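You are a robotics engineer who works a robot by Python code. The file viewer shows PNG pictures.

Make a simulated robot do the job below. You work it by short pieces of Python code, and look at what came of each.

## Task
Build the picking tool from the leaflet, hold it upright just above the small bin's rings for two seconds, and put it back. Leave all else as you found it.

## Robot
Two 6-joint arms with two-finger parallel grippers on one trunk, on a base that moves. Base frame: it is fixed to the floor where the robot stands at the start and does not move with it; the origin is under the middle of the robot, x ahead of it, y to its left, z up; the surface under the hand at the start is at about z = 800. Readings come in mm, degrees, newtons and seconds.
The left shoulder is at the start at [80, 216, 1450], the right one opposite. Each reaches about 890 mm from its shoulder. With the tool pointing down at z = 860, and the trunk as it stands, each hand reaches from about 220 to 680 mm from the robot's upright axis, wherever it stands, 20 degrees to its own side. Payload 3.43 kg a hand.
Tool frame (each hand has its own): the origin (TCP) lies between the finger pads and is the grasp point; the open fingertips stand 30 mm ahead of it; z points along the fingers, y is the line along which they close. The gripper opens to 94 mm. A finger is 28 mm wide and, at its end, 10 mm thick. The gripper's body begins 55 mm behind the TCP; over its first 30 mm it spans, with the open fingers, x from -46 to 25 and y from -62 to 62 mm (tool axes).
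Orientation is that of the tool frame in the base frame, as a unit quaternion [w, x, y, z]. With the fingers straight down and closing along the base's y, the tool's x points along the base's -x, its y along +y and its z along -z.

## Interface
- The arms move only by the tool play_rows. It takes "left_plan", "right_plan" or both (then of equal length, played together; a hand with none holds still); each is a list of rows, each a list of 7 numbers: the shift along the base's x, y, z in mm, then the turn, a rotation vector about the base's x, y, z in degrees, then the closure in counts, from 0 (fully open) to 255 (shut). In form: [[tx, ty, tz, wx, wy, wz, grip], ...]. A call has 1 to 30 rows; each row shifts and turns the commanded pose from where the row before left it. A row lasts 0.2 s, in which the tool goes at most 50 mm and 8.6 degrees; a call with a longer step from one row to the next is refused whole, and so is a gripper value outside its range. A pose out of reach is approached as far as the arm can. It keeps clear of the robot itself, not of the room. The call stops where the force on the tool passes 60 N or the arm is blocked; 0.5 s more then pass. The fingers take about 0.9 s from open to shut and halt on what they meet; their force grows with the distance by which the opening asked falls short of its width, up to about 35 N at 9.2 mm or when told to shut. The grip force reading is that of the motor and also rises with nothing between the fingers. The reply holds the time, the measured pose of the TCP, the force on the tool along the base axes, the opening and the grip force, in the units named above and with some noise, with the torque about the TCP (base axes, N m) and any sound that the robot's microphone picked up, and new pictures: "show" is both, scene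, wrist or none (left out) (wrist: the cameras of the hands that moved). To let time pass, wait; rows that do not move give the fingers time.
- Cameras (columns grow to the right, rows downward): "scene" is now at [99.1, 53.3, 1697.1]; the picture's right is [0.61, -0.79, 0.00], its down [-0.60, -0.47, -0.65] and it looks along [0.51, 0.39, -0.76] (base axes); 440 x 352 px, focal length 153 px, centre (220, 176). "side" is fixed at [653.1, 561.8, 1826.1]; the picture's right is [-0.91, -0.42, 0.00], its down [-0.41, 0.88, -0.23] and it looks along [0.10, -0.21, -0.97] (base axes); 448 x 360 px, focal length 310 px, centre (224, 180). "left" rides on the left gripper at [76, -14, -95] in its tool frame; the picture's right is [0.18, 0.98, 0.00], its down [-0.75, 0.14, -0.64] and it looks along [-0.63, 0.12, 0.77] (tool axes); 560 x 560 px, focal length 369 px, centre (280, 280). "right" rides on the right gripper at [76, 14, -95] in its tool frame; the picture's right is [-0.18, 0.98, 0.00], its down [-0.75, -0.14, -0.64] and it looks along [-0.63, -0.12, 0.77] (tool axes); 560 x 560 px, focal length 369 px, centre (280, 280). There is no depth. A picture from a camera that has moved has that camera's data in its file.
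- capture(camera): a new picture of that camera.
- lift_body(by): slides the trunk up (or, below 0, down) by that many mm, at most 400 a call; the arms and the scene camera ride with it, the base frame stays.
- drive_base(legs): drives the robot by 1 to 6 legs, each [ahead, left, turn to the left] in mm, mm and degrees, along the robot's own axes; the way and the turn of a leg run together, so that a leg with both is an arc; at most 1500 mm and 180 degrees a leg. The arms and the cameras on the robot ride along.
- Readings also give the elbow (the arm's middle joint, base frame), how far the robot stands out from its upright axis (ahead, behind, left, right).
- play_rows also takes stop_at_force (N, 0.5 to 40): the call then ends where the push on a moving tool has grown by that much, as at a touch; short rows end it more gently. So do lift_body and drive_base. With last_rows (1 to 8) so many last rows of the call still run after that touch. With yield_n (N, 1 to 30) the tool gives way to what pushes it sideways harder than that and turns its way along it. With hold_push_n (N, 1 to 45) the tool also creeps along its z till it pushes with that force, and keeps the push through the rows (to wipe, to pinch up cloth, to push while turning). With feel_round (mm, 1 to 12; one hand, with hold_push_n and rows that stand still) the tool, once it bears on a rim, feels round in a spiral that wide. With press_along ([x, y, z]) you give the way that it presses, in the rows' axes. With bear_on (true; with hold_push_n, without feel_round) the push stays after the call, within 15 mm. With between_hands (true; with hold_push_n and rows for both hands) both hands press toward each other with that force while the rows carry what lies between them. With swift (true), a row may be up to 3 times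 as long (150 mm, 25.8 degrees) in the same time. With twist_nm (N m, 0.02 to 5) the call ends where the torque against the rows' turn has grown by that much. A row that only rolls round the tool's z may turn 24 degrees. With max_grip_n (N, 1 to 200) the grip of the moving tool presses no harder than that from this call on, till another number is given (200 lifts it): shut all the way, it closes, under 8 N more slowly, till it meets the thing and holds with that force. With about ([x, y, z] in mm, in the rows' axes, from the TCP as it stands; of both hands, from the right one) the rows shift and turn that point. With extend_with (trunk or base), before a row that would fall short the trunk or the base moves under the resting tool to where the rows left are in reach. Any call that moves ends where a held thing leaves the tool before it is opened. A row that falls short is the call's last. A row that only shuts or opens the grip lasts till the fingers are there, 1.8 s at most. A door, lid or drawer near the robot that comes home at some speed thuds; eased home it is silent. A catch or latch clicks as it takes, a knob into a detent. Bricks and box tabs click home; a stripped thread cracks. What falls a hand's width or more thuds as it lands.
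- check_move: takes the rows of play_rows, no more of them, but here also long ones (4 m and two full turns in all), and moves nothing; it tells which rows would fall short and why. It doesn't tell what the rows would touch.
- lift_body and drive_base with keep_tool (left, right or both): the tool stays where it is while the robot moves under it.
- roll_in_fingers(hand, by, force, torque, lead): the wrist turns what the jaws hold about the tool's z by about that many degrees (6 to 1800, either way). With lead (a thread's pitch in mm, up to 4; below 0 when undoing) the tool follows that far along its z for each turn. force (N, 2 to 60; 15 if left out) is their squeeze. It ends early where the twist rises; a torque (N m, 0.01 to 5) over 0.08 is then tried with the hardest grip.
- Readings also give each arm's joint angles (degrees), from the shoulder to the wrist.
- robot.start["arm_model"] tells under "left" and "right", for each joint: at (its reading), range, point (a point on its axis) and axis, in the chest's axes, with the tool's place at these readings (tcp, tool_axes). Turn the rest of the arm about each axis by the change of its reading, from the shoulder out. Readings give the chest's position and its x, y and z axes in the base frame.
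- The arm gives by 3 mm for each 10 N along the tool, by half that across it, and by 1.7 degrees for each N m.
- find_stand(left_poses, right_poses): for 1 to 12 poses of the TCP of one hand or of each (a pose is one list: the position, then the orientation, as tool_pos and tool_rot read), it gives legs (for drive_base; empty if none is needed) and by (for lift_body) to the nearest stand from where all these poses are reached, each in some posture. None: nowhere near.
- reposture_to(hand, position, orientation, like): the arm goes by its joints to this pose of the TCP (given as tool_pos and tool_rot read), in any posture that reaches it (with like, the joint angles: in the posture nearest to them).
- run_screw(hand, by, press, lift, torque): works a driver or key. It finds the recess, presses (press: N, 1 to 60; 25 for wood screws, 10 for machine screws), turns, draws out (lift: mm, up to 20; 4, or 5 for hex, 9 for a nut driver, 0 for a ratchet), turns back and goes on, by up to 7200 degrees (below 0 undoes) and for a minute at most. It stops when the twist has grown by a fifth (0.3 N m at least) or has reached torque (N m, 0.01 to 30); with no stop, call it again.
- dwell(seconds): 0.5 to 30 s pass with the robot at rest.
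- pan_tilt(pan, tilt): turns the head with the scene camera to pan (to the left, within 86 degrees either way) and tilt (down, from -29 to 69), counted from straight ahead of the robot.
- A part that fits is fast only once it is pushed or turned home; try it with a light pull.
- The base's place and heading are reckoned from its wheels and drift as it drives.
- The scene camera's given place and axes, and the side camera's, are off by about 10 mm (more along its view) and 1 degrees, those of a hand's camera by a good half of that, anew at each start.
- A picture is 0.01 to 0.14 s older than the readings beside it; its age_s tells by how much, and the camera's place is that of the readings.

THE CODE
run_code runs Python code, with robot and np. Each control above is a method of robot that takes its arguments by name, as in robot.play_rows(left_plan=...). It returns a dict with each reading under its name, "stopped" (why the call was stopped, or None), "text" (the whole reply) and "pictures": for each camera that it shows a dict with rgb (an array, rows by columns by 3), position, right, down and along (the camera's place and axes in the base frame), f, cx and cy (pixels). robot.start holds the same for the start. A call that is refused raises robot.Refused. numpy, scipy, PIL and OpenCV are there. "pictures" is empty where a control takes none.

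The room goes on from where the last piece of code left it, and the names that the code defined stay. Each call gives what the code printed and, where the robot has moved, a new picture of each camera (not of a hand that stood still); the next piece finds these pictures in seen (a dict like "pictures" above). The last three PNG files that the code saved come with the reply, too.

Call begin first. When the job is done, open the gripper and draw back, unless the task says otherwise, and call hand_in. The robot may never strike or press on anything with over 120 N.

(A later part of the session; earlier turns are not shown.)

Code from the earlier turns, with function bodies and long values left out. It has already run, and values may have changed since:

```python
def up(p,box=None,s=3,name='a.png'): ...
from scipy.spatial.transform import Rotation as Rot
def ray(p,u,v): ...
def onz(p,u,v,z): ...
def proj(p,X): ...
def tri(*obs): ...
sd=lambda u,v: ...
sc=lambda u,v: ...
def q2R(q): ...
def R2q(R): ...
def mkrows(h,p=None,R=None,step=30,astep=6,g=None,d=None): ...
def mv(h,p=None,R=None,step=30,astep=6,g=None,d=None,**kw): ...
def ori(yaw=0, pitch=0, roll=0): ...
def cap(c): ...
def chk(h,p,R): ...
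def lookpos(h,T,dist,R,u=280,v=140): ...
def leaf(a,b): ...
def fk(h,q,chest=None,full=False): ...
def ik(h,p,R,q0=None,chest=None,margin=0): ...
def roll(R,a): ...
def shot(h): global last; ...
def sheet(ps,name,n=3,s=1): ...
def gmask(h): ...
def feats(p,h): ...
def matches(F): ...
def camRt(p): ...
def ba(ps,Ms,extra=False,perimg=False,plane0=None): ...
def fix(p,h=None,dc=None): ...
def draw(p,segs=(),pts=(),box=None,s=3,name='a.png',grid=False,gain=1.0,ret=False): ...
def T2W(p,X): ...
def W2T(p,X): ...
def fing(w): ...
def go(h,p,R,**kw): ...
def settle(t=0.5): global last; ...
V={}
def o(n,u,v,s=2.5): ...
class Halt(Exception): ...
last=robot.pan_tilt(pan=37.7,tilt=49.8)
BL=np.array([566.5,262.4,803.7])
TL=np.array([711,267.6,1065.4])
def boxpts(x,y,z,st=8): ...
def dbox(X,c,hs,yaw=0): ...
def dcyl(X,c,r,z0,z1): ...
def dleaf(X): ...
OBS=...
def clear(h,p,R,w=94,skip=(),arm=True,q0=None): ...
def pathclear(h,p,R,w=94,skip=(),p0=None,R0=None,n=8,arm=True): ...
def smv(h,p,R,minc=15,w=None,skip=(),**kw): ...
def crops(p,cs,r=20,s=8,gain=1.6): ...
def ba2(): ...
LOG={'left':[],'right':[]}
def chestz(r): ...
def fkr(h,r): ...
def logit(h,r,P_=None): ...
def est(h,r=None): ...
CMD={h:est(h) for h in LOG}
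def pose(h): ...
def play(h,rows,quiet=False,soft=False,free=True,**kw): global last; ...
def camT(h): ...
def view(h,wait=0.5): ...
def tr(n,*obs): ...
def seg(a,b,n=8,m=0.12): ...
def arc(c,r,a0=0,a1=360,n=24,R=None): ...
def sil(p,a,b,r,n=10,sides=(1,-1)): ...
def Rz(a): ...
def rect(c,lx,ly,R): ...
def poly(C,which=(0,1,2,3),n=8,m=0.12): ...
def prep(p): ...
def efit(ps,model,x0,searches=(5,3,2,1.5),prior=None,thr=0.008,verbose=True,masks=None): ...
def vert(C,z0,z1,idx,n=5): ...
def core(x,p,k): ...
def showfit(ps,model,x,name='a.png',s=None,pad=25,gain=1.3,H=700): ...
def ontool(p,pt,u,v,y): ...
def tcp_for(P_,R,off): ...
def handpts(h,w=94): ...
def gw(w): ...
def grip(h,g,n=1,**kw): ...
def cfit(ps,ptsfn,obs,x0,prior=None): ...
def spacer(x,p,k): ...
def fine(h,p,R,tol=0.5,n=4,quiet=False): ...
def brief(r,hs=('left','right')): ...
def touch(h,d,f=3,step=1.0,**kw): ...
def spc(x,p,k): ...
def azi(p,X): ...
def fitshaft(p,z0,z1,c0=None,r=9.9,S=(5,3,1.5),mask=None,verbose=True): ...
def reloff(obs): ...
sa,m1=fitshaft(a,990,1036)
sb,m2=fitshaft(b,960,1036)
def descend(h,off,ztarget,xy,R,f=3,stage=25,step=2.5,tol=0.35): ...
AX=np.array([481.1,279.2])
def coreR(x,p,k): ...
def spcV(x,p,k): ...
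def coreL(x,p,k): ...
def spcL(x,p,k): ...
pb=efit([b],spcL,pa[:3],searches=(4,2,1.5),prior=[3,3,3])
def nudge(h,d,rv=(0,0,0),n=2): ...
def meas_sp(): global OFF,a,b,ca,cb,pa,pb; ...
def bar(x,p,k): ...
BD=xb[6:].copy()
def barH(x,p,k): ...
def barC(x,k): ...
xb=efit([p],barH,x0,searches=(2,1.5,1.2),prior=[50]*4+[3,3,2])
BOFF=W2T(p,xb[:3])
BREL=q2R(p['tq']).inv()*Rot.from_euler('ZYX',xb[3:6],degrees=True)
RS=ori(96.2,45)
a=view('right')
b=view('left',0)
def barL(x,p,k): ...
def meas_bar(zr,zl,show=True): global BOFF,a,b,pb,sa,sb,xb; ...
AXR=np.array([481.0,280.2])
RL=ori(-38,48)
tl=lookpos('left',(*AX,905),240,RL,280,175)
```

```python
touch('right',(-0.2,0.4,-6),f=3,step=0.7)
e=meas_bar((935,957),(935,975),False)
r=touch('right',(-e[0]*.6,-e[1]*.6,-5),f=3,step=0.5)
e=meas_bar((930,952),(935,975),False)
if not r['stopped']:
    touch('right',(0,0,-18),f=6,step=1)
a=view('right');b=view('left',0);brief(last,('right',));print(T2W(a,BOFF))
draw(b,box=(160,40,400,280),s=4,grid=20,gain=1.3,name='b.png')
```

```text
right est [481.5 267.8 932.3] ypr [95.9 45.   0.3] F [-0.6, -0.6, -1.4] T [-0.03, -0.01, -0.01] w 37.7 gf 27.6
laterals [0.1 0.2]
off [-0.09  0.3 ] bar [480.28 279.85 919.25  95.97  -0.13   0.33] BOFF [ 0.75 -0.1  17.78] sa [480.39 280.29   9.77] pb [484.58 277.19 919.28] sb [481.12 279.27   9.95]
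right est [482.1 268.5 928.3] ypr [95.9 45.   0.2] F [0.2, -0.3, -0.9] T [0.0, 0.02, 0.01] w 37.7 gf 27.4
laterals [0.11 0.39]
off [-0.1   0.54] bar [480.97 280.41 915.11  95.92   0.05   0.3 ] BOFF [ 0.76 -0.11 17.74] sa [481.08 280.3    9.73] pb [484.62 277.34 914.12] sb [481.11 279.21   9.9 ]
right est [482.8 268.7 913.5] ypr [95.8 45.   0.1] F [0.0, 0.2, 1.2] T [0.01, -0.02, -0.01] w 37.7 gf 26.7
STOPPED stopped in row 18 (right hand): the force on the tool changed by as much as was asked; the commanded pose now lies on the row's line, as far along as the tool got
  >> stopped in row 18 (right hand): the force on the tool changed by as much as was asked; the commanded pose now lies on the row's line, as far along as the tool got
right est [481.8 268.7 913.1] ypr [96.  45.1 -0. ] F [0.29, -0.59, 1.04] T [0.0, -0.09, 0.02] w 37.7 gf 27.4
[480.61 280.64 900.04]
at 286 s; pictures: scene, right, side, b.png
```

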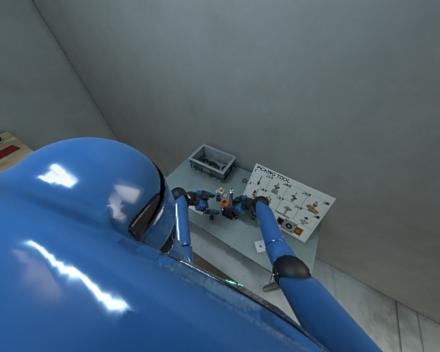

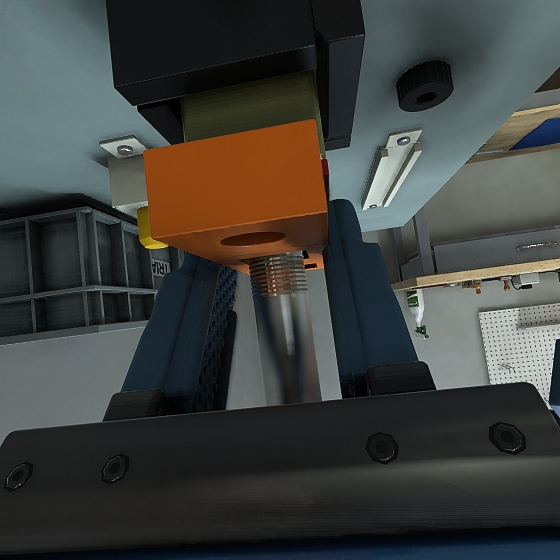

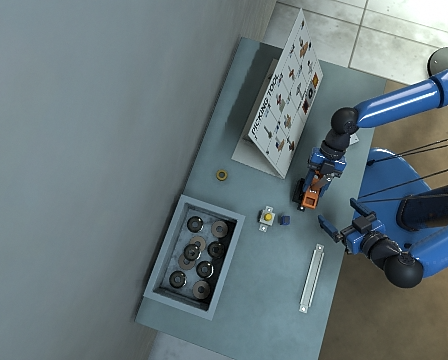

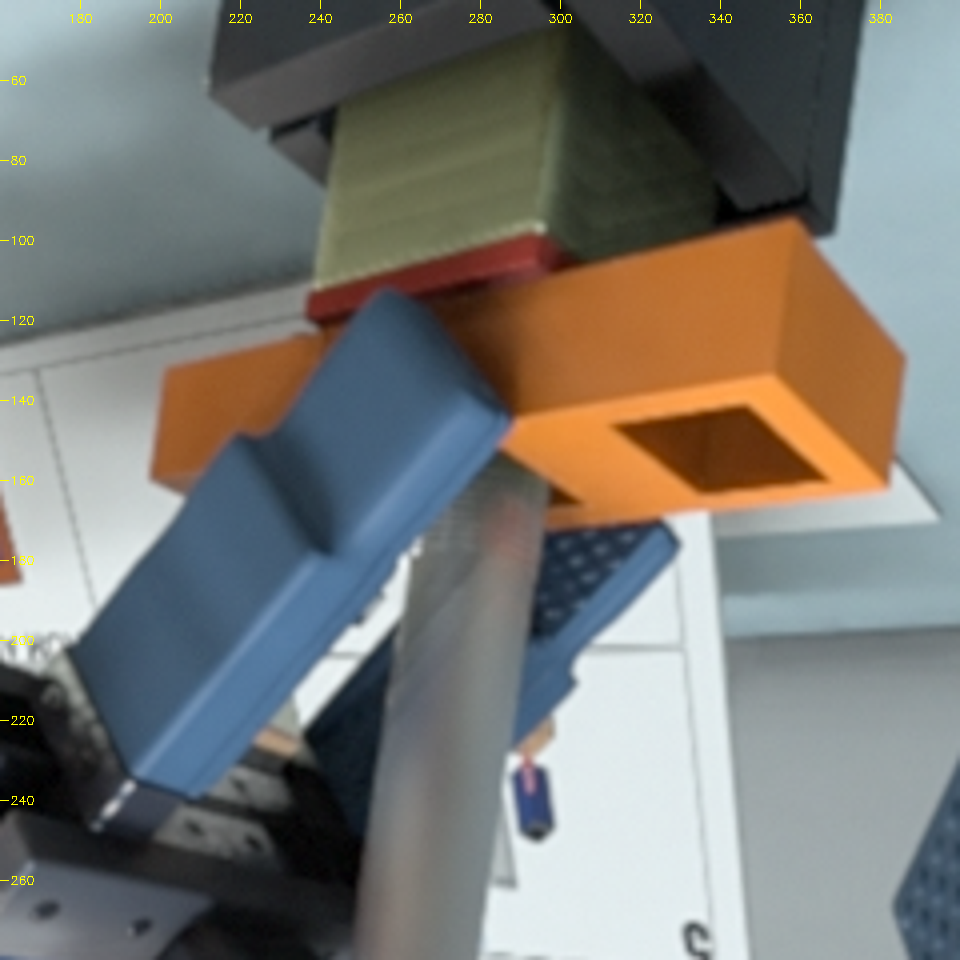

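```python
grip('right',gw(62),n=2)
mv('right',d=(3,-25,28),step=10)
V['bar_done']=view('right')
OBS['bar']=lambda X:dbox(X,(*AX,890),(19,58,10),6)
smv('right',(480,170,980),ori(90,45),minc=5)
V['bar_done2']=view('right')
smv('right',(450,-40,1000),ori(50,35))
smv('right',(430,-280,1000),ori(10,25))
draw(V['bar_done'],box=(120,20,400,300),s=3.5,grid=20,gain=1.3)
NUT=np.array([760.3,336.9])
def ikz(h,t,R,dz,q0=None): return ik(h,t,R,q0=q0,chest=(0,0,1450.5+dz))
for dz in (0,-80,-150,-220):
  for yaw,pitch in [(-10,45),(-10,30),(-10,15),(-15,45)]:
    R=ori(yaw,pitch);t=tcp_for((*NUT,801),R,(14,0,30));q,e=ikz('left',t,R,dz,[10,40,0,50,0,-50,0]);print(dz,yaw,pitch,q,round(e,1),clear('left',t,R,56,skip=[('fing','table')],arm=False)[:3] if dz==0 else '')
```

```text
right est [481.7 268.7 912.5] ypr [96.  45.1 -0. ] F [0.48, -0.06, 0.36] T [-0.01, 0.05, 0.0] w 61.7 gf 0.0
right est [485.3 244.3 940.4] ypr [96.  45.1 -0. ] F [0.2, 1.0, -0.1] T [-0.01, 0.0, 0.01] w 61.7 gf 0.1
right est [478.4 170.7 979.3] ypr [90.6 44.9 -0.4] F [-0.1, 0.5, -0.5] T [0.0, -0.01, -0.04] w 61.7 gf 0.0
right est [449.7 -40.1 998.7] ypr [49.6 35.1  0.5] F [-0.4, -0.1, -1.2] T [0.02, 0.0, 0.04] w 61.7 gf 0.0
right est [ 429.4 -281.8  998.9] ypr [10.3 25.1  0.2] F [0.3, -0.3, -0.4] T [0.03, -0.01, 0.02] w 61.7 gf 0.0
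0 -10 45 [ 14.54  42.93   0.    12.5   50.01 -18.01 -66.11] 37.7 [(22.6, 'cam', 'lamp'), (27.3, 'cam', 'table'), (33.8, 'body', 'bin')]
0 -10 30 [ 12.76  46.22   0.    12.5   19.8  -26.3  -36.86] 49.1 [(34.6, 'cam', 'lamp'), (39.6, 'body', 'leaf'), (40.0, 'body', 'bin')]
0 -10 15 [ 11.12  48.65   0.    12.5    6.83 -35.47 -25.05] 71.6 [(34.5, 'body', 'leaf'), (47.5, 'body', 'bin'), (57.3, 'cam', 'leaf')]
0 -15 45 [ 15.47  43.16   0.    12.5   52.87 -21.03 -72.94] 41.4 [(14.5, 'cam', 'lamp'), (26.3, 'body', 'bin'), (27.3, 'cam', 'table')]
-80 -10 45 [ 15.76  39.34   0.    31.93  33.44 -33.9  -47.57] 0.0 
-80 -10 30 [ 13.46  52.63   0.    12.5   18.4  -37.27 -35.15] 8.3 
-80 -10 15 [ 11.34  55.03   0.    12.5    6.53 -46.45 -24.54] 35.9 
-80 -15 45 [ 17.    42.65   0.    25.55  40.82 -34.99 -59.13] 0.0 
-150 -10 45 [ 15.76  33.37   0.    55.83  23.76 -49.72 -34.72] 0.0 
-150 -10 30 [ 13.62  44.02   0.    42.82  13.43 -59.68 -27.62] 0.0 
-150 -10 15 [ 11.5   61.07   0.    12.5    6.26 -56.96 -23.99] 12.3 
-150 -15 45 [ 17.    34.9    0.    53.16  28.63 -51.46 -42.62] 0.0 
-220 -10 45 [ 15.76  33.1    0.    68.87  20.46 -61.56 -28.91] 0.0 
-220 -10 30 [ 13.62  43.05   0.    57.23  12.11 -72.79 -24.38] 0.0 
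-220 -10 15 [ 11.56  59.45   0.    28.77   5.68 -74.31 -22.43] 0.0 
-220 -15 45 [ 17.    34.35   0.    66.7   24.86 -63.08 -35.69] 0.0
at 295 s; pictures: scene, right, side, a.png
```

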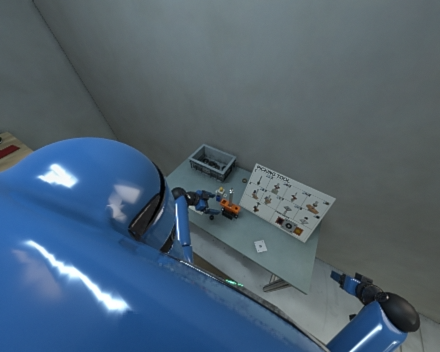

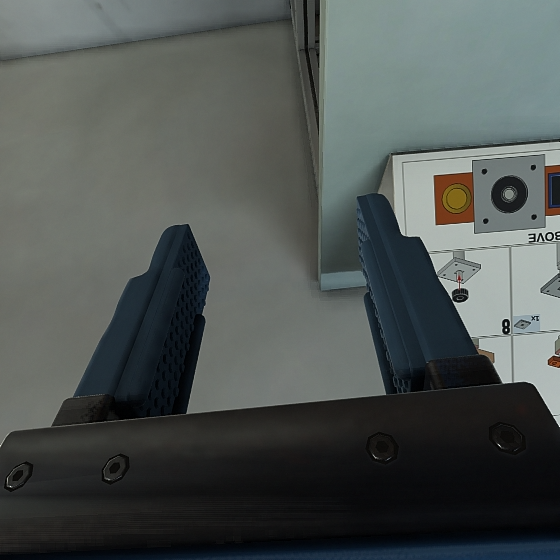

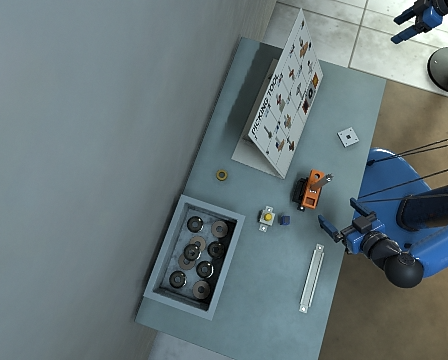

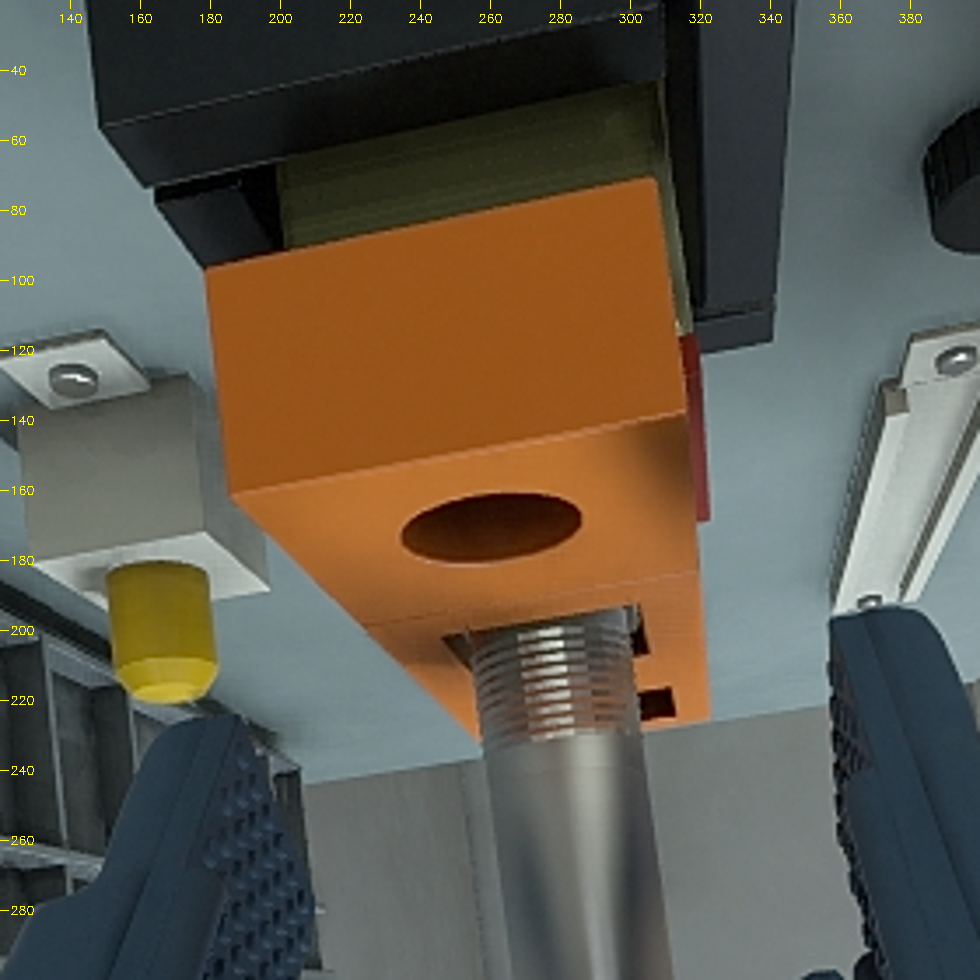

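```python
CH={'p':np.array([0,0,1450.5]),'R':Rot.identity(),'up':58.0}
_fk0=fk
def fk(h,q,chest=None,full=False):
    r=_fk0(h,q,(0,0,0),True); c=CH['p'] if chest is None else np.array(chest,float)
    o_=(CH['R'].apply(r[0])+c,CH['R']*r[1],CH['R'].apply(r[2])+c)
    return o_ if full else o_[:2]
def chestz(r): return 1450.5+(58.0-r['trunk travel left (down, up)'][1])
def fkr(h,r): return fk(h,r[h+'_joint angles'],(*CH['p'][:2],chestz(r)))
def rebase(r,moved=True):
    global last
    last=r; settle(0.5); r=last
    if moved:
        ax=np.array(r['chest axes']); CH['R']=Rz(np.degrees(np.arctan2(ax[0][1],ax[0][0])))
        CH['p']=np.r_[(np.array(r['chest position'][:2])+np.array(r['robot x, y, heading'][:2]))/2,0]
        for h in LOG: LOG[h].clear()
    CH['p'][2]=chestz(r)
    for h in LOG: CMD[h]=est(h)
    print(CH['p'],CH['R'].as_rotvec(degrees=True),r['robot x, y, heading'],r['chest position']);brief(r)
smv('right',(430,-282,1110),ori(10,40))
smv('left',(420,390,1090),ori(-30,48))
r=robot.drive_base(legs=[[0,200,0]]);print(r['stopped'])
rebase(r)
```

```text
right est [ 429.5 -282.5 1110.6] ypr [10.1 39.8 -0.2] F [0.6, 0.1, -0.4] T [0.0, -0.02, -0.02] w 61.7 gf 0.0
left est [ 421.4  390.5 1090.5] ypr [-30.   47.9  -0.1] F [0.9, 0.2, 0.1] T [-0.05, -0.02, -0.02] w 93.6 gf 0.1
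None
[   0.6   193.25 1450.5 ] [ 0.    0.   -0.13] [0.8, 192.1, -0.1] [0.4, 194.4, 1451.3]
left est [ 421.9  583.5 1090.8] ypr [-30.2  47.9  -0. ] F [0.27, 0.44, 0.26] T [-0.01, 0.04, 0.01] w 93.6 gf 0.0
right est [ 429.5  -90.2 1109.5] ypr [10.1 39.8 -0.2] F [0.03, -0.07, -0.36] T [0.0, 0.0, -0.02] w 61.7 gf 0.0
at 300 s; pictures: scene, right, left, side
```

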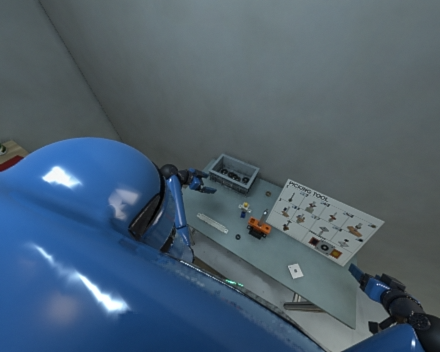

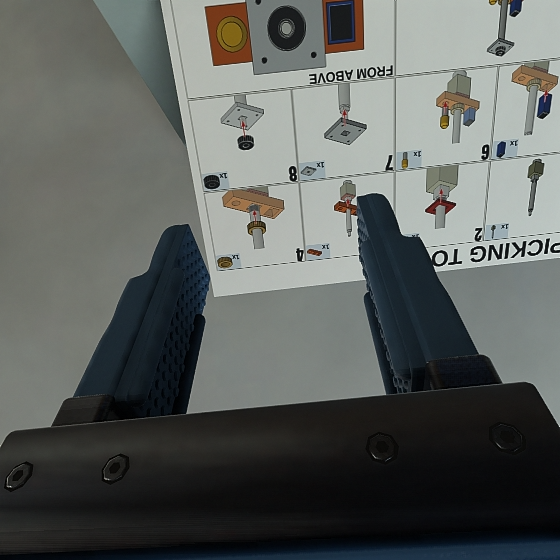

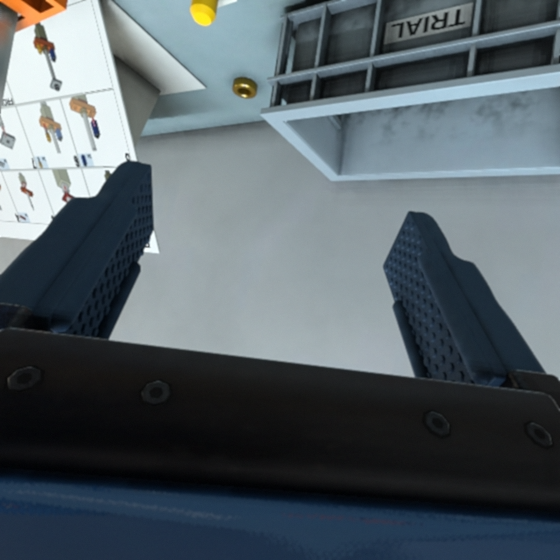

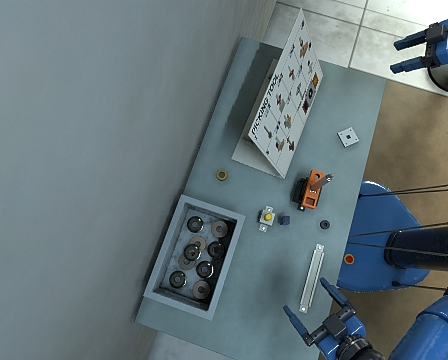

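```python
p=view('left');q=view('right',0)
LM={'lamp':(568.8,407.3,860.5),'brass':(760.3,336.9,811),'bin':(632.8,442,916),'binf':(833.5,464.3,917),'BL':BL,'TL':TL}
draw(p,pts=list(LM.values()),box=(0,0,400,280),s=3.5,grid=20)
for dz in (-80,-120,-160):
  for yaw,pitch in [(-10,45),(-14,45),(-14,40)]:
    R=ori(yaw,pitch);t=tcp_for((*NUT,801),R,(14,0,30));q_,e=ikz('left',t,R,dz,[0,40,0,50,0,-50,0]) if False else ik('left',t,R,q0=[0,40,0,50,0,-50,0],chest=CH['p']+[0,0,dz])
    pts=fk('left',q_,CH['p']+[0,0,dz],True)[2];X=np.linspace(pts[3],pts[5],20)
    print(dz,yaw,pitch,q_,round(e,1),'forearm',{n:round(float(OBS[n](X).min()),0) for n in('shaft','bin','bar','leaf')})
```

```text
-80 -10 45 [ -4.72  32.68   0.    44.08   6.89 -32.08  -9.49] 0.0 forearm {'shaft': 85.0, 'bin': 101.0, 'bar': 115.0, 'leaf': 109.0}
-80 -14 45 [ -3.54  33.1    0.    43.35  13.6  -32.67 -18.85] 0.0 forearm {'shaft': 94.0, 'bin': 92.0, 'bar': 119.0, 'leaf': 118.0}
-80 -14 40 [ -3.84  36.41   0.    39.9   10.68 -37.24 -16.25] 0.0 forearm {'shaft': 91.0, 'bin': 101.0, 'bar': 135.0, 'leaf': 112.0}
-120 -10 45 [ -4.72  29.98   0.    56.16   5.53 -41.4   -7.8 ] 0.0 forearm {'shaft': 85.0, 'bin': 101.0, 'bar': 102.0, 'leaf': 109.0}
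-120 -14 45 [ -3.54  30.31   0.    55.6   10.95 -41.91 -15.54] 0.0 forearm {'shaft': 94.0, 'bin': 92.0, 'bar': 106.0, 'leaf': 118.0}
-120 -14 40 [ -3.84  33.39   0.    52.69   8.83 -46.88 -13.78] 0.0 forearm {'shaft': 91.0, 'bin': 101.0, 'bar': 119.0, 'leaf': 112.0}
-160 -10 45 [ -4.72  29.01   0.    64.99   4.82 -49.23  -6.8 ] 0.0 forearm {'shaft': 85.0, 'bin': 101.0, 'bar': 89.0, 'leaf': 109.0}
-160 -14 45 [ -3.54  29.3    0.    64.51   9.58 -49.69 -13.57] 0.0 forearm {'shaft': 94.0, 'bin': 92.0, 'bar': 93.0, 'leaf': 118.0}
-160 -14 40 [ -3.84  32.37   0.    61.68   7.89 -54.75 -12.28] 0.0 forearm {'shaft': 91.0, 'bin': 101.0, 'bar': 104.0, 'leaf': 112.0}
at 301 s; pictures: scene, side, a.png
```

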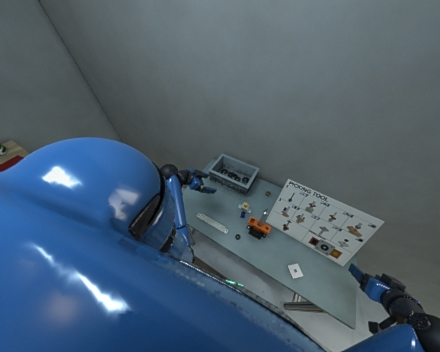

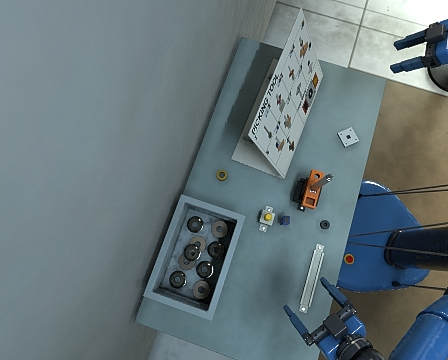

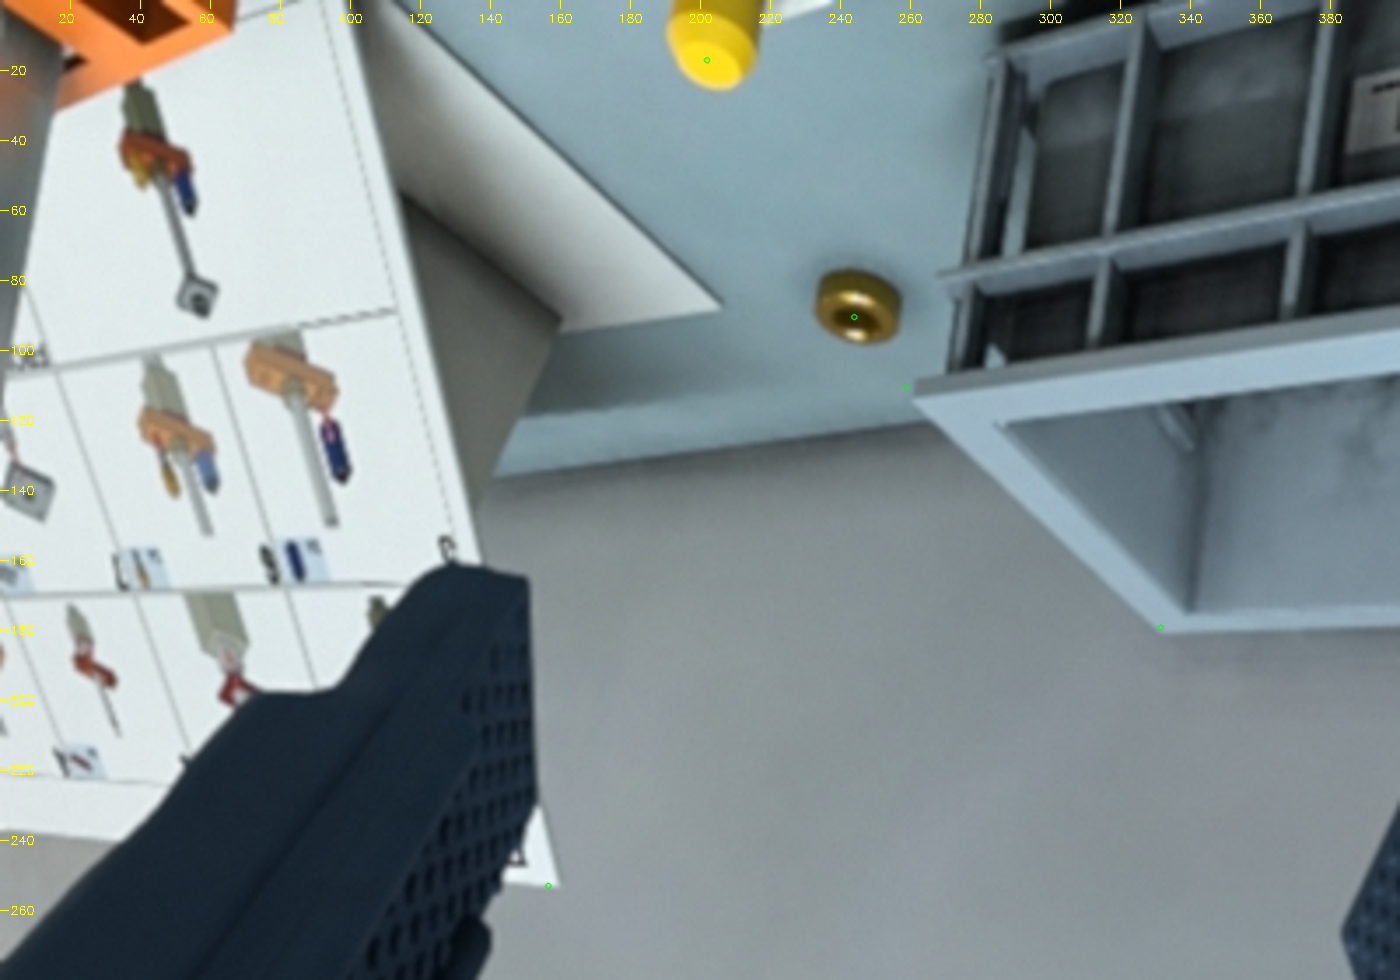

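```python
r=robot.lift_body(by=-100);rebase(r,False)
grip('left',gw(58),n=2)
RN=ori(-11,45)
smv('left',(560,450,1000),RN)
smv('left',(690,365,985),RN)
t=tcp_for((*NUT,801),RN,(14,0,30));print(t)
smv('left',t+[-10,2,60],RN,step=20)
p=view('left');V['nut2']=p
def ring(x,p,k):
    c=x[:3];return np.vstack([arc(c,x[3],n=32),arc(c,x[4],n=24)])
draw(p,[ring(np.r_[NUT,811,18,10.5],p,0)[:32,:3]],box=(200,0,380,160),s=6,grid=10)
```

```text
[   0.6   193.25 1350.5 ] [ 0.    0.   -0.13] [0.8, 192.2, -0.1] [0.9, 192.8, 1350.4]
left est [422.7 582.5 991.3] ypr [-30.2  48.   -0.3] F [-0.48, 0.49, -0.04] T [-0.01, -0.04, 0.04] w 93.6 gf 0.2
right est [ 430.   -89.9 1009.2] ypr [10.  39.8 -0.1] F [0.17, 0.14, 0.06] T [-0.03, 0.01, 0.0] w 61.7 gf 0.2
left est [422.9 582.9 990.2] ypr [-30.1  47.8  -0.2] F [0.04, 0.03, 0.05] T [-0.01, -0.02, -0.05] w 62.7 gf 0.0
left est [ 561.8  449.1 1000.3] ypr [-11.1  45.2   0.2] F [0.2, 0.1, 0.9] T [-0.02, 0.0, 0.0] w 57.4 gf 0.1
left est [690.8 365.7 984.7] ypr [-11.3  45.1   0.2] F [-0.5, -0.2, -0.8] T [-0.01, 0.02, 0.06] w 57.4 gf 0.1
[749.19 339.06 832.11]
left est [737.7 340.3 892.9] ypr [-11.3  45.1   0.2] F [-0.7, -0.4, 0.5] T [-0.05, 0.01, -0.01] w 57.4 gf 0.0
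at 312 s; pictures: scene, right, left, side, a.png
```

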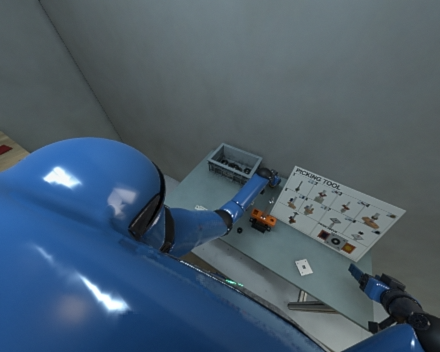

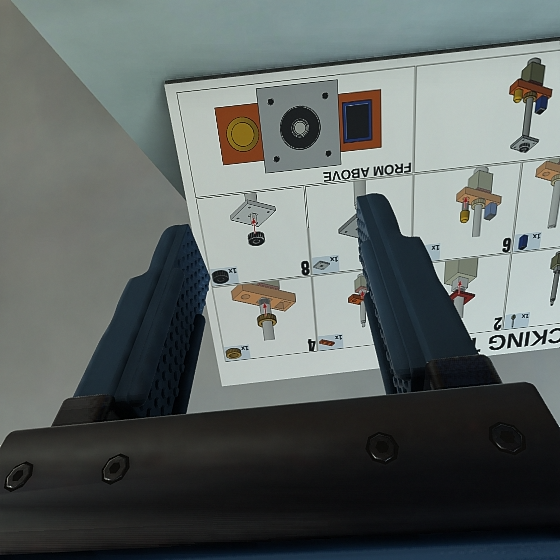

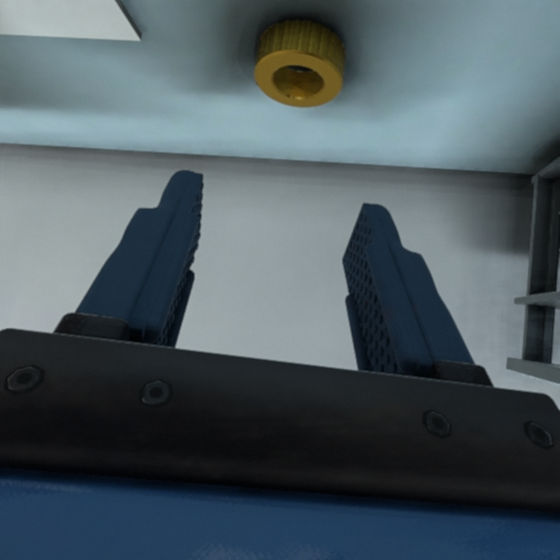

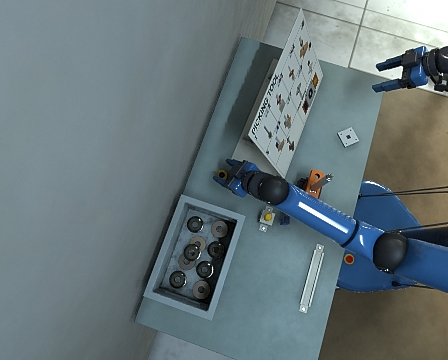

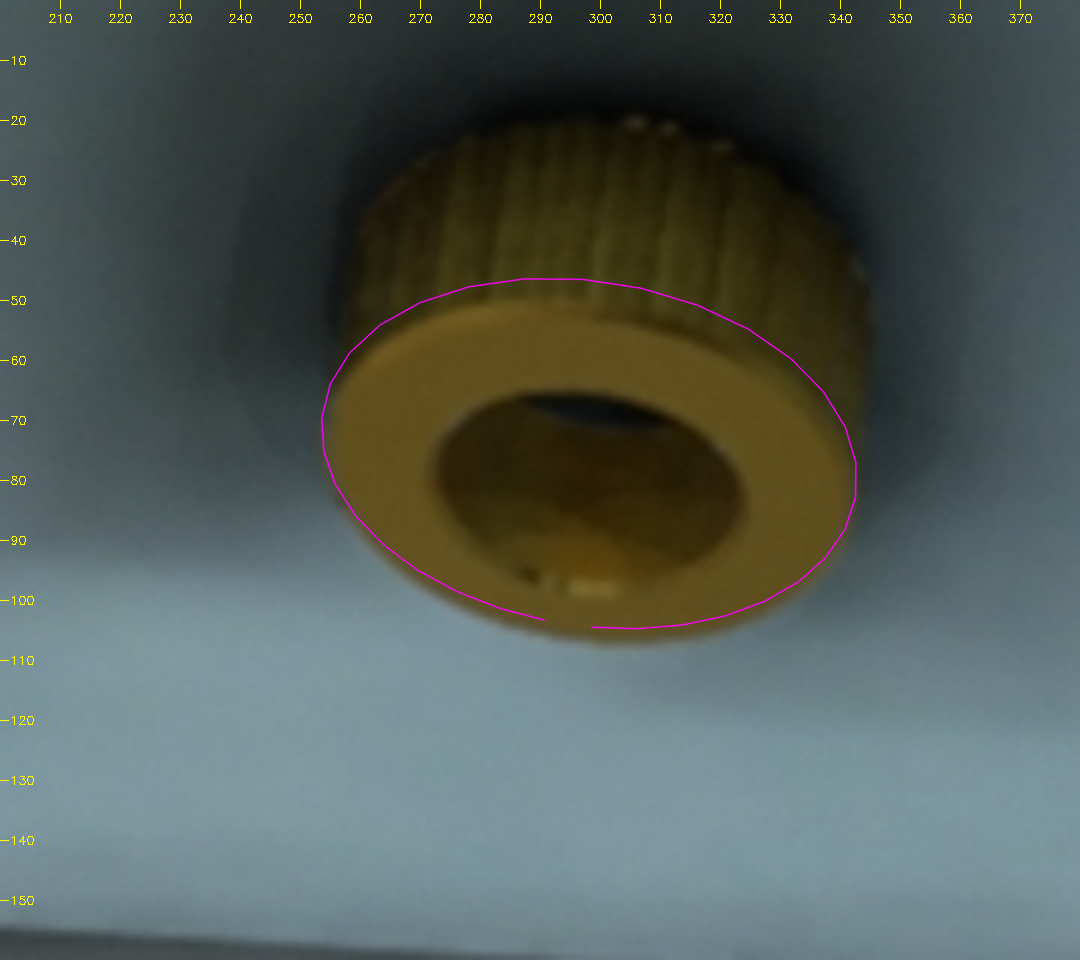

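```python
def nutm(x,p,k,near=True):
    c=x[:3];v=p['position'][:2]-c[:2];a0=np.degrees(np.arctan2(v[1],v[0]))
    return np.vstack([arc(c,x[3]-0.3,a0+95,a0+265,16),arc(c,x[3]-0.5,a0-70,a0+70,12),arc(c,x[4],a0-130,a0+130,20),arc(c-[0,0,x[5]],x[3]-.3,a0-60,a0+60,12),sil(p,c-[0,0,x[5]-2],c-[0,0,2],x[3],5)])
xn=efit([p],nutm,np.r_[NUT,813.3,18,10.5,14],searches=(4,2,1.5),prior=[9,9,9,.05,1,2])
showfit([p],nutm,xn,H=700,gain=1.8)
t=tcp_for((*xn[:2],801),RN,(14,0,30));print(t)
smv('left',t+[0,0,22],RN,minc=10,step=12)
p=view('left');xn=efit([p],nutm,xn,searches=(4,2,1.5),prior=[9,9,9,.05,1,2]);showfit([p],nutm,xn,H=700,gain=1.8,name='b.png')
```

```text
fit [764.37 336.66 809.82  18.    10.46  12.74] med 0.31 n 76
[753.26 338.82 832.11]
left est [752.4 339.5 852.1] ypr [-11.2  45.2   0.3] F [-0.9, 0.4, -1.5] T [-0.02, 0.02, -0.03] w 57.4 gf 0.0
fit [764.56 337.07 810.25  18.    10.36  13.22] med 0.2 n 76
at 314 s; pictures: scene, left, side, a.png, b.png
```

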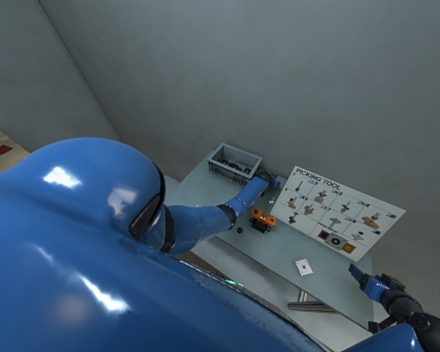

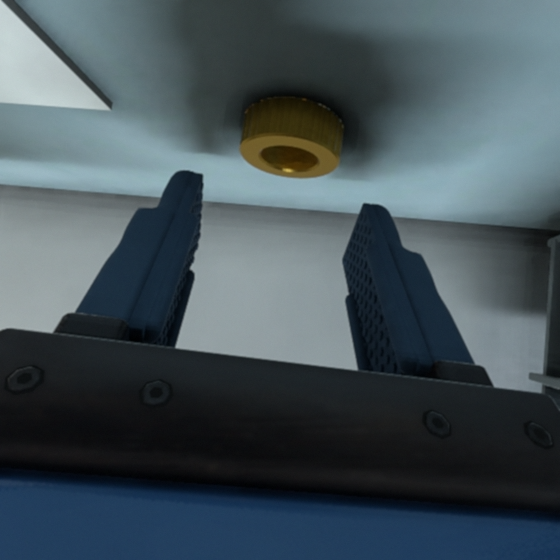

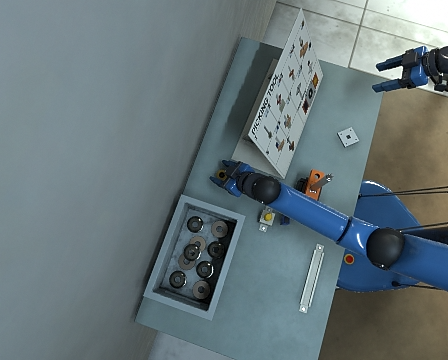

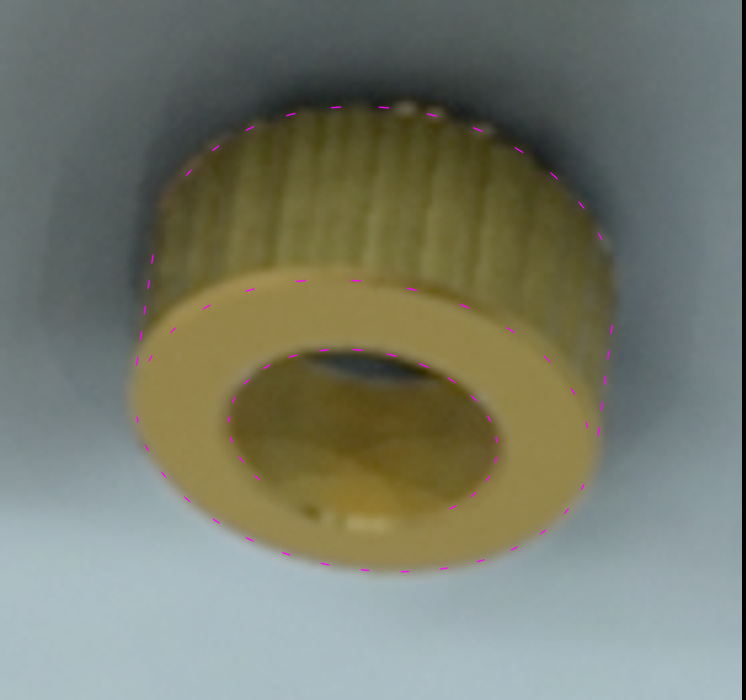

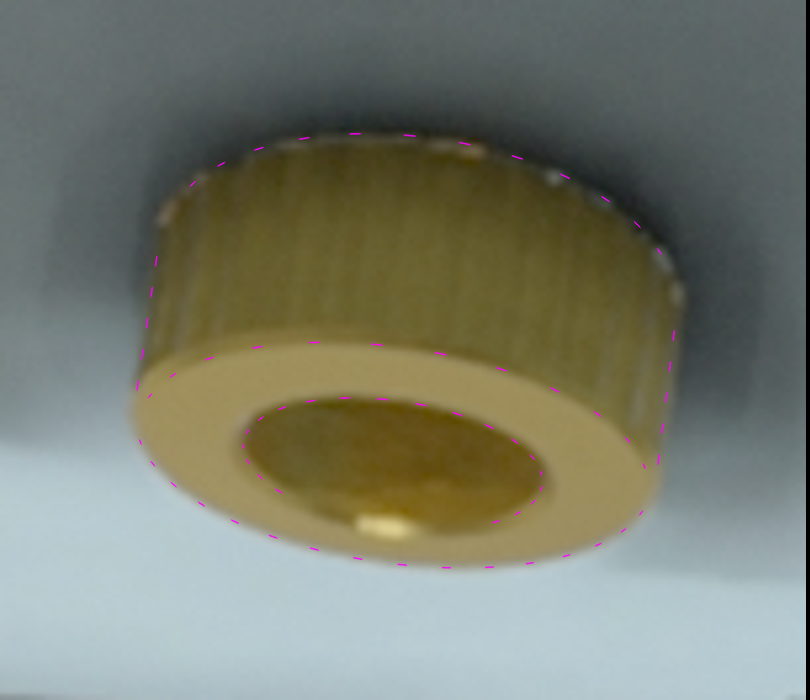

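```python
t=tcp_for((762.5,337.4,801),RN,(14,0,30))
fine('left',t+[0,0,8],RN,tol=0.7)
touch('left',(0,0,-13),f=2.5)
p=view('left');xn=efit([p],nutm,xn,searches=(4,2,1.5),prior=[9,9,9,.05,1,2]);showfit([p],nutm,xn,H=700,gain=1.8,pad=60)
print(T2W(p,(14,0,30)),W2T(p,xn[:3]))
```

```text
left est [751.1 339.3 839.8] ypr [-11.1  45.1   0.1] F [0.0, -0.2, -0.8] T [0.0, -0.01, 0.04] w 57.4 gf 0.0
left est [750.5 339.1 830.1] ypr [-11.1  45.1   0.1] F [-0.6, 0.1, 0.4] T [-0.06, 0.01, 0.0] w 57.4 gf 0.0
STOPPED stopped in row 13 (left hand): the force on the tool changed by as much as was asked; the commanded pose now lies on the row's line, as far along as the tool got
  >> stopped in row 13 (left hand): the force on the tool changed by as much as was asked; the commanded pose now lies on the row's line, as far along as the tool got
fit [763.72 337.58 810.5   18.    10.05  13.26] med 0.12 n 76
[760.98 338.06 799.06] [ 3.94  0.11 23.89]
at 320 s; pictures: scene, left, side, a.png
```

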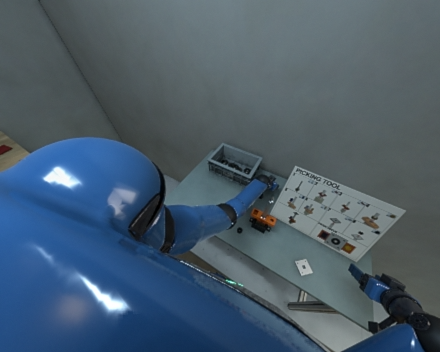

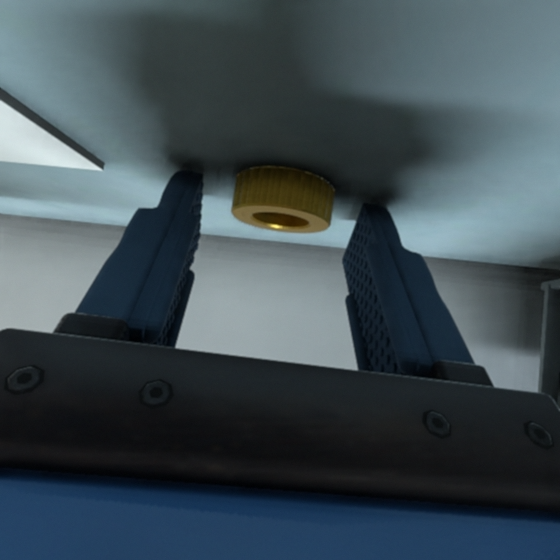

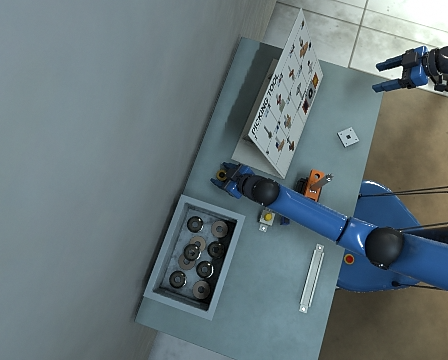

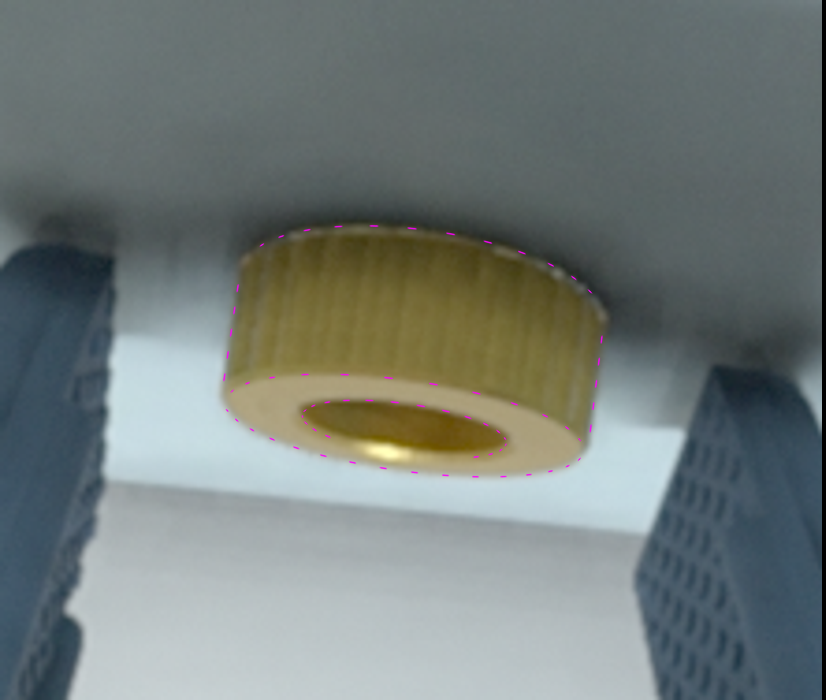

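```python
nudge('left',(0,0,0.9))
grip('left',255,n=2,max_grip_n=25);settle();brief(last,('left',))
mv('left',d=(0,0,25),step=5)
p=view('left');brief(last,('left',))
xn=efit([p],nutm,np.r_[T2W(p,(4.3,0,24.2)),xn[3:]],searches=(4,2,1.5),prior=[9,9,9,.05,1,2]);showfit([p],nutm,xn,H=700,gain=1.8,pad=60)
NOFF=W2T(p,xn[:3]);print(NOFF)
```

```text
left est [751.7 339.2 831.6] ypr [-11.2  45.    0.3] F [-0.22, -0.06, 0.26] T [0.0, 0.01, 0.0] w 34.7 gf 20.4
left est [751.7 339.2 831.6] ypr [-11.2  45.    0.3] F [0.11, -0.07, 0.84] T [0.01, -0.01, -0.01] w 34.7 gf 20.8
left est [751.2 339.4 856.6] ypr [-11.2  45.    0.3] F [0.8, 0.5, -0.5] T [0.02, -0.01, -0.01] w 34.7 gf 20.5
left est [751.1 338.2 856.5] ypr [-11.2  45.    0.3] F [-0.03, 0.29, -0.59] T [0.0, 0.01, -0.01] w 34.7 gf 20.7
fit [762.91 336.24 836.26  18.     9.95  12.77] med 0.19 n 76
[ 5.89  0.32 22.8 ]
at 326 s; pictures: scene, left, side, a.png
```

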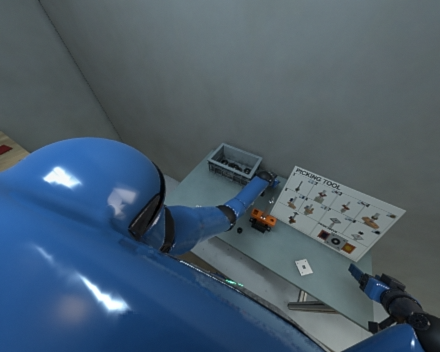

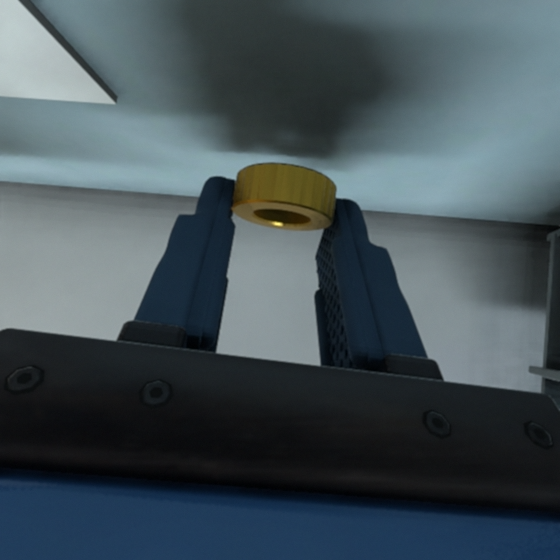

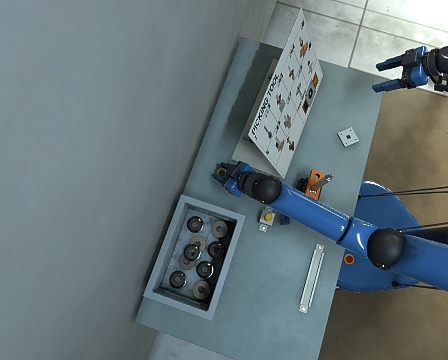

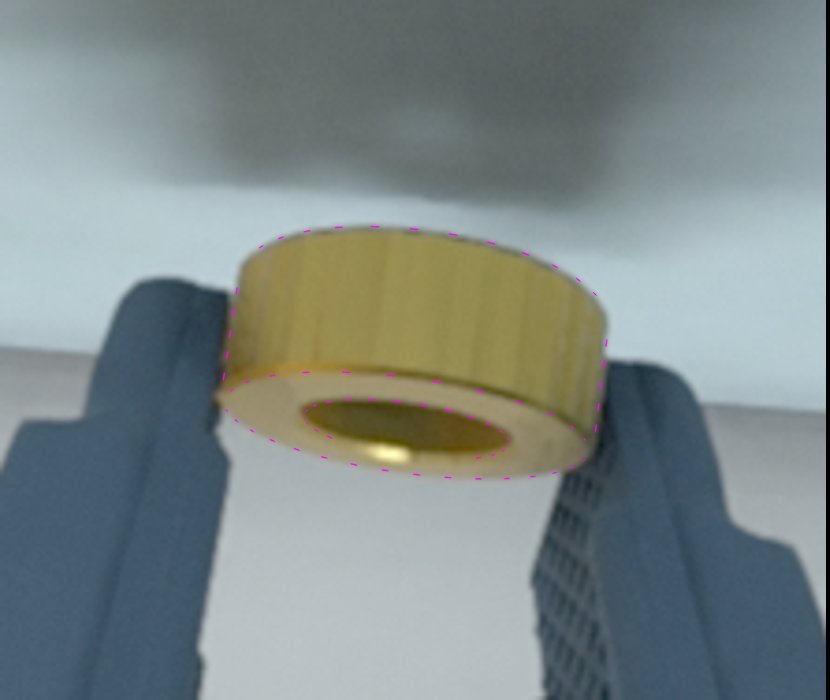

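```python
smv('left',(735,342,900),RN,minc=10,step=20)
smv('left',(690,368,985),RN)
smv('left',(540,450,1010),RN)
r=robot.lift_body(by=100);rebase(r,False)
RN=ori(-22,45)
smv('left',(500,380,1130),RN)
AXL=np.array([481.1,279.2])+[1,1.5]
t=tcp_for((*AXL,1069+13+12),RN,NOFF);print(t)
smv('left',t,RN,minc=8);fine('left',t,RN,tol=0.7)
RR=ori(68,47)
tr_=lookpos('right',(*AXL,1062),215,RR,280,170);print(tr_)
smv('right',(430,60,1130),ori(50,45));smv('right',tr_,RR)
grip('right',0,n=2)
a=view('right');b=view('left',0)
draw(a,box=(160,40,400,280),s=4,grid=20,gain=1.3);draw(b,box=(160,20,400,260),s=4,grid=20,gain=1.3,name='b.png')
```

```text
left est [733.3 342.6 899.3] ypr [-10.7  44.7  -0.2] F [-1.2, -1.3, 0.5] T [-0.02, 0.02, 0.02] w 34.7 gf 20.3
left est [688.5 365.5 985.1] ypr [-10.7  44.7  -0.2] F [0.1, 0.6, -0.4] T [0.0, 0.02, 0.01] w 34.7 gf 20.5
left est [ 540.4  448.8 1009.9] ypr [-10.7  44.7  -0.2] F [-0.1, 0.6, -0.5] T [-0.01, 0.01, -0.01] w 34.7 gf 20.3
[   0.6   193.25 1450.5 ] [ 0.    0.   -0.13] [0.8, 192.2, -0.1] [-0.3, 193.8, 1449.2]
left est [ 541.6  448.  1110.8] ypr [-10.7  44.7  -0.2] F [-0.17, -0.58, -0.87] T [0.02, 0.04, -0.04] w 34.7 gf 21.2
right est [ 429.5  -90.1 1109. ] ypr [10.  39.8 -0.1] F [0.08, -0.05, -0.57] T [0.01, 0.0, 0.02] w 61.7 gf 0.1
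left est [ 500.7  382.  1129.7] ypr [-22.3  45.3   0.2] F [0.0, 0.5, -0.9] T [-0.04, 0.02, 0.02] w 34.7 gf 21.1
[ 470.89  284.88 1114.28]
left est [ 469.6  284.5 1111.3] ypr [-22.2  45.3   0.1] F [-0.3, 0.3, -1.8] T [0.01, 0.01, 0.01] w 34.7 gf 20.4
left est [ 471.   285.2 1114.7] ypr [-22.1  45.2   0.1] F [-0.5, 0.1, -0.2] T [0.02, 0.01, 0.02] w 34.7 gf 20.6
[ 450.17  207.25 1126.37]
right est [ 431.2   59.  1128.8] ypr [50.1 45.  -0. ] F [-0.4, 0.4, 0.5] T [-0.01, 0.0, 0.0] w 61.7 gf 0.0
right est [ 450.   206.6 1126. ] ypr [68.1 46.9 -0.1] F [0.4, -0.2, 0.2] T [0.01, -0.01, -0.01] w 61.7 gf 0.1
right est [ 450.   205.7 1125.3] ypr [68.1 46.9 -0.1] F [0.02, -0.06, -0.07] T [-0.04, 0.02, 0.0] w 93.5 gf 0.0
at 342 s; pictures: scene, right, left, side, a.png, b.png
```

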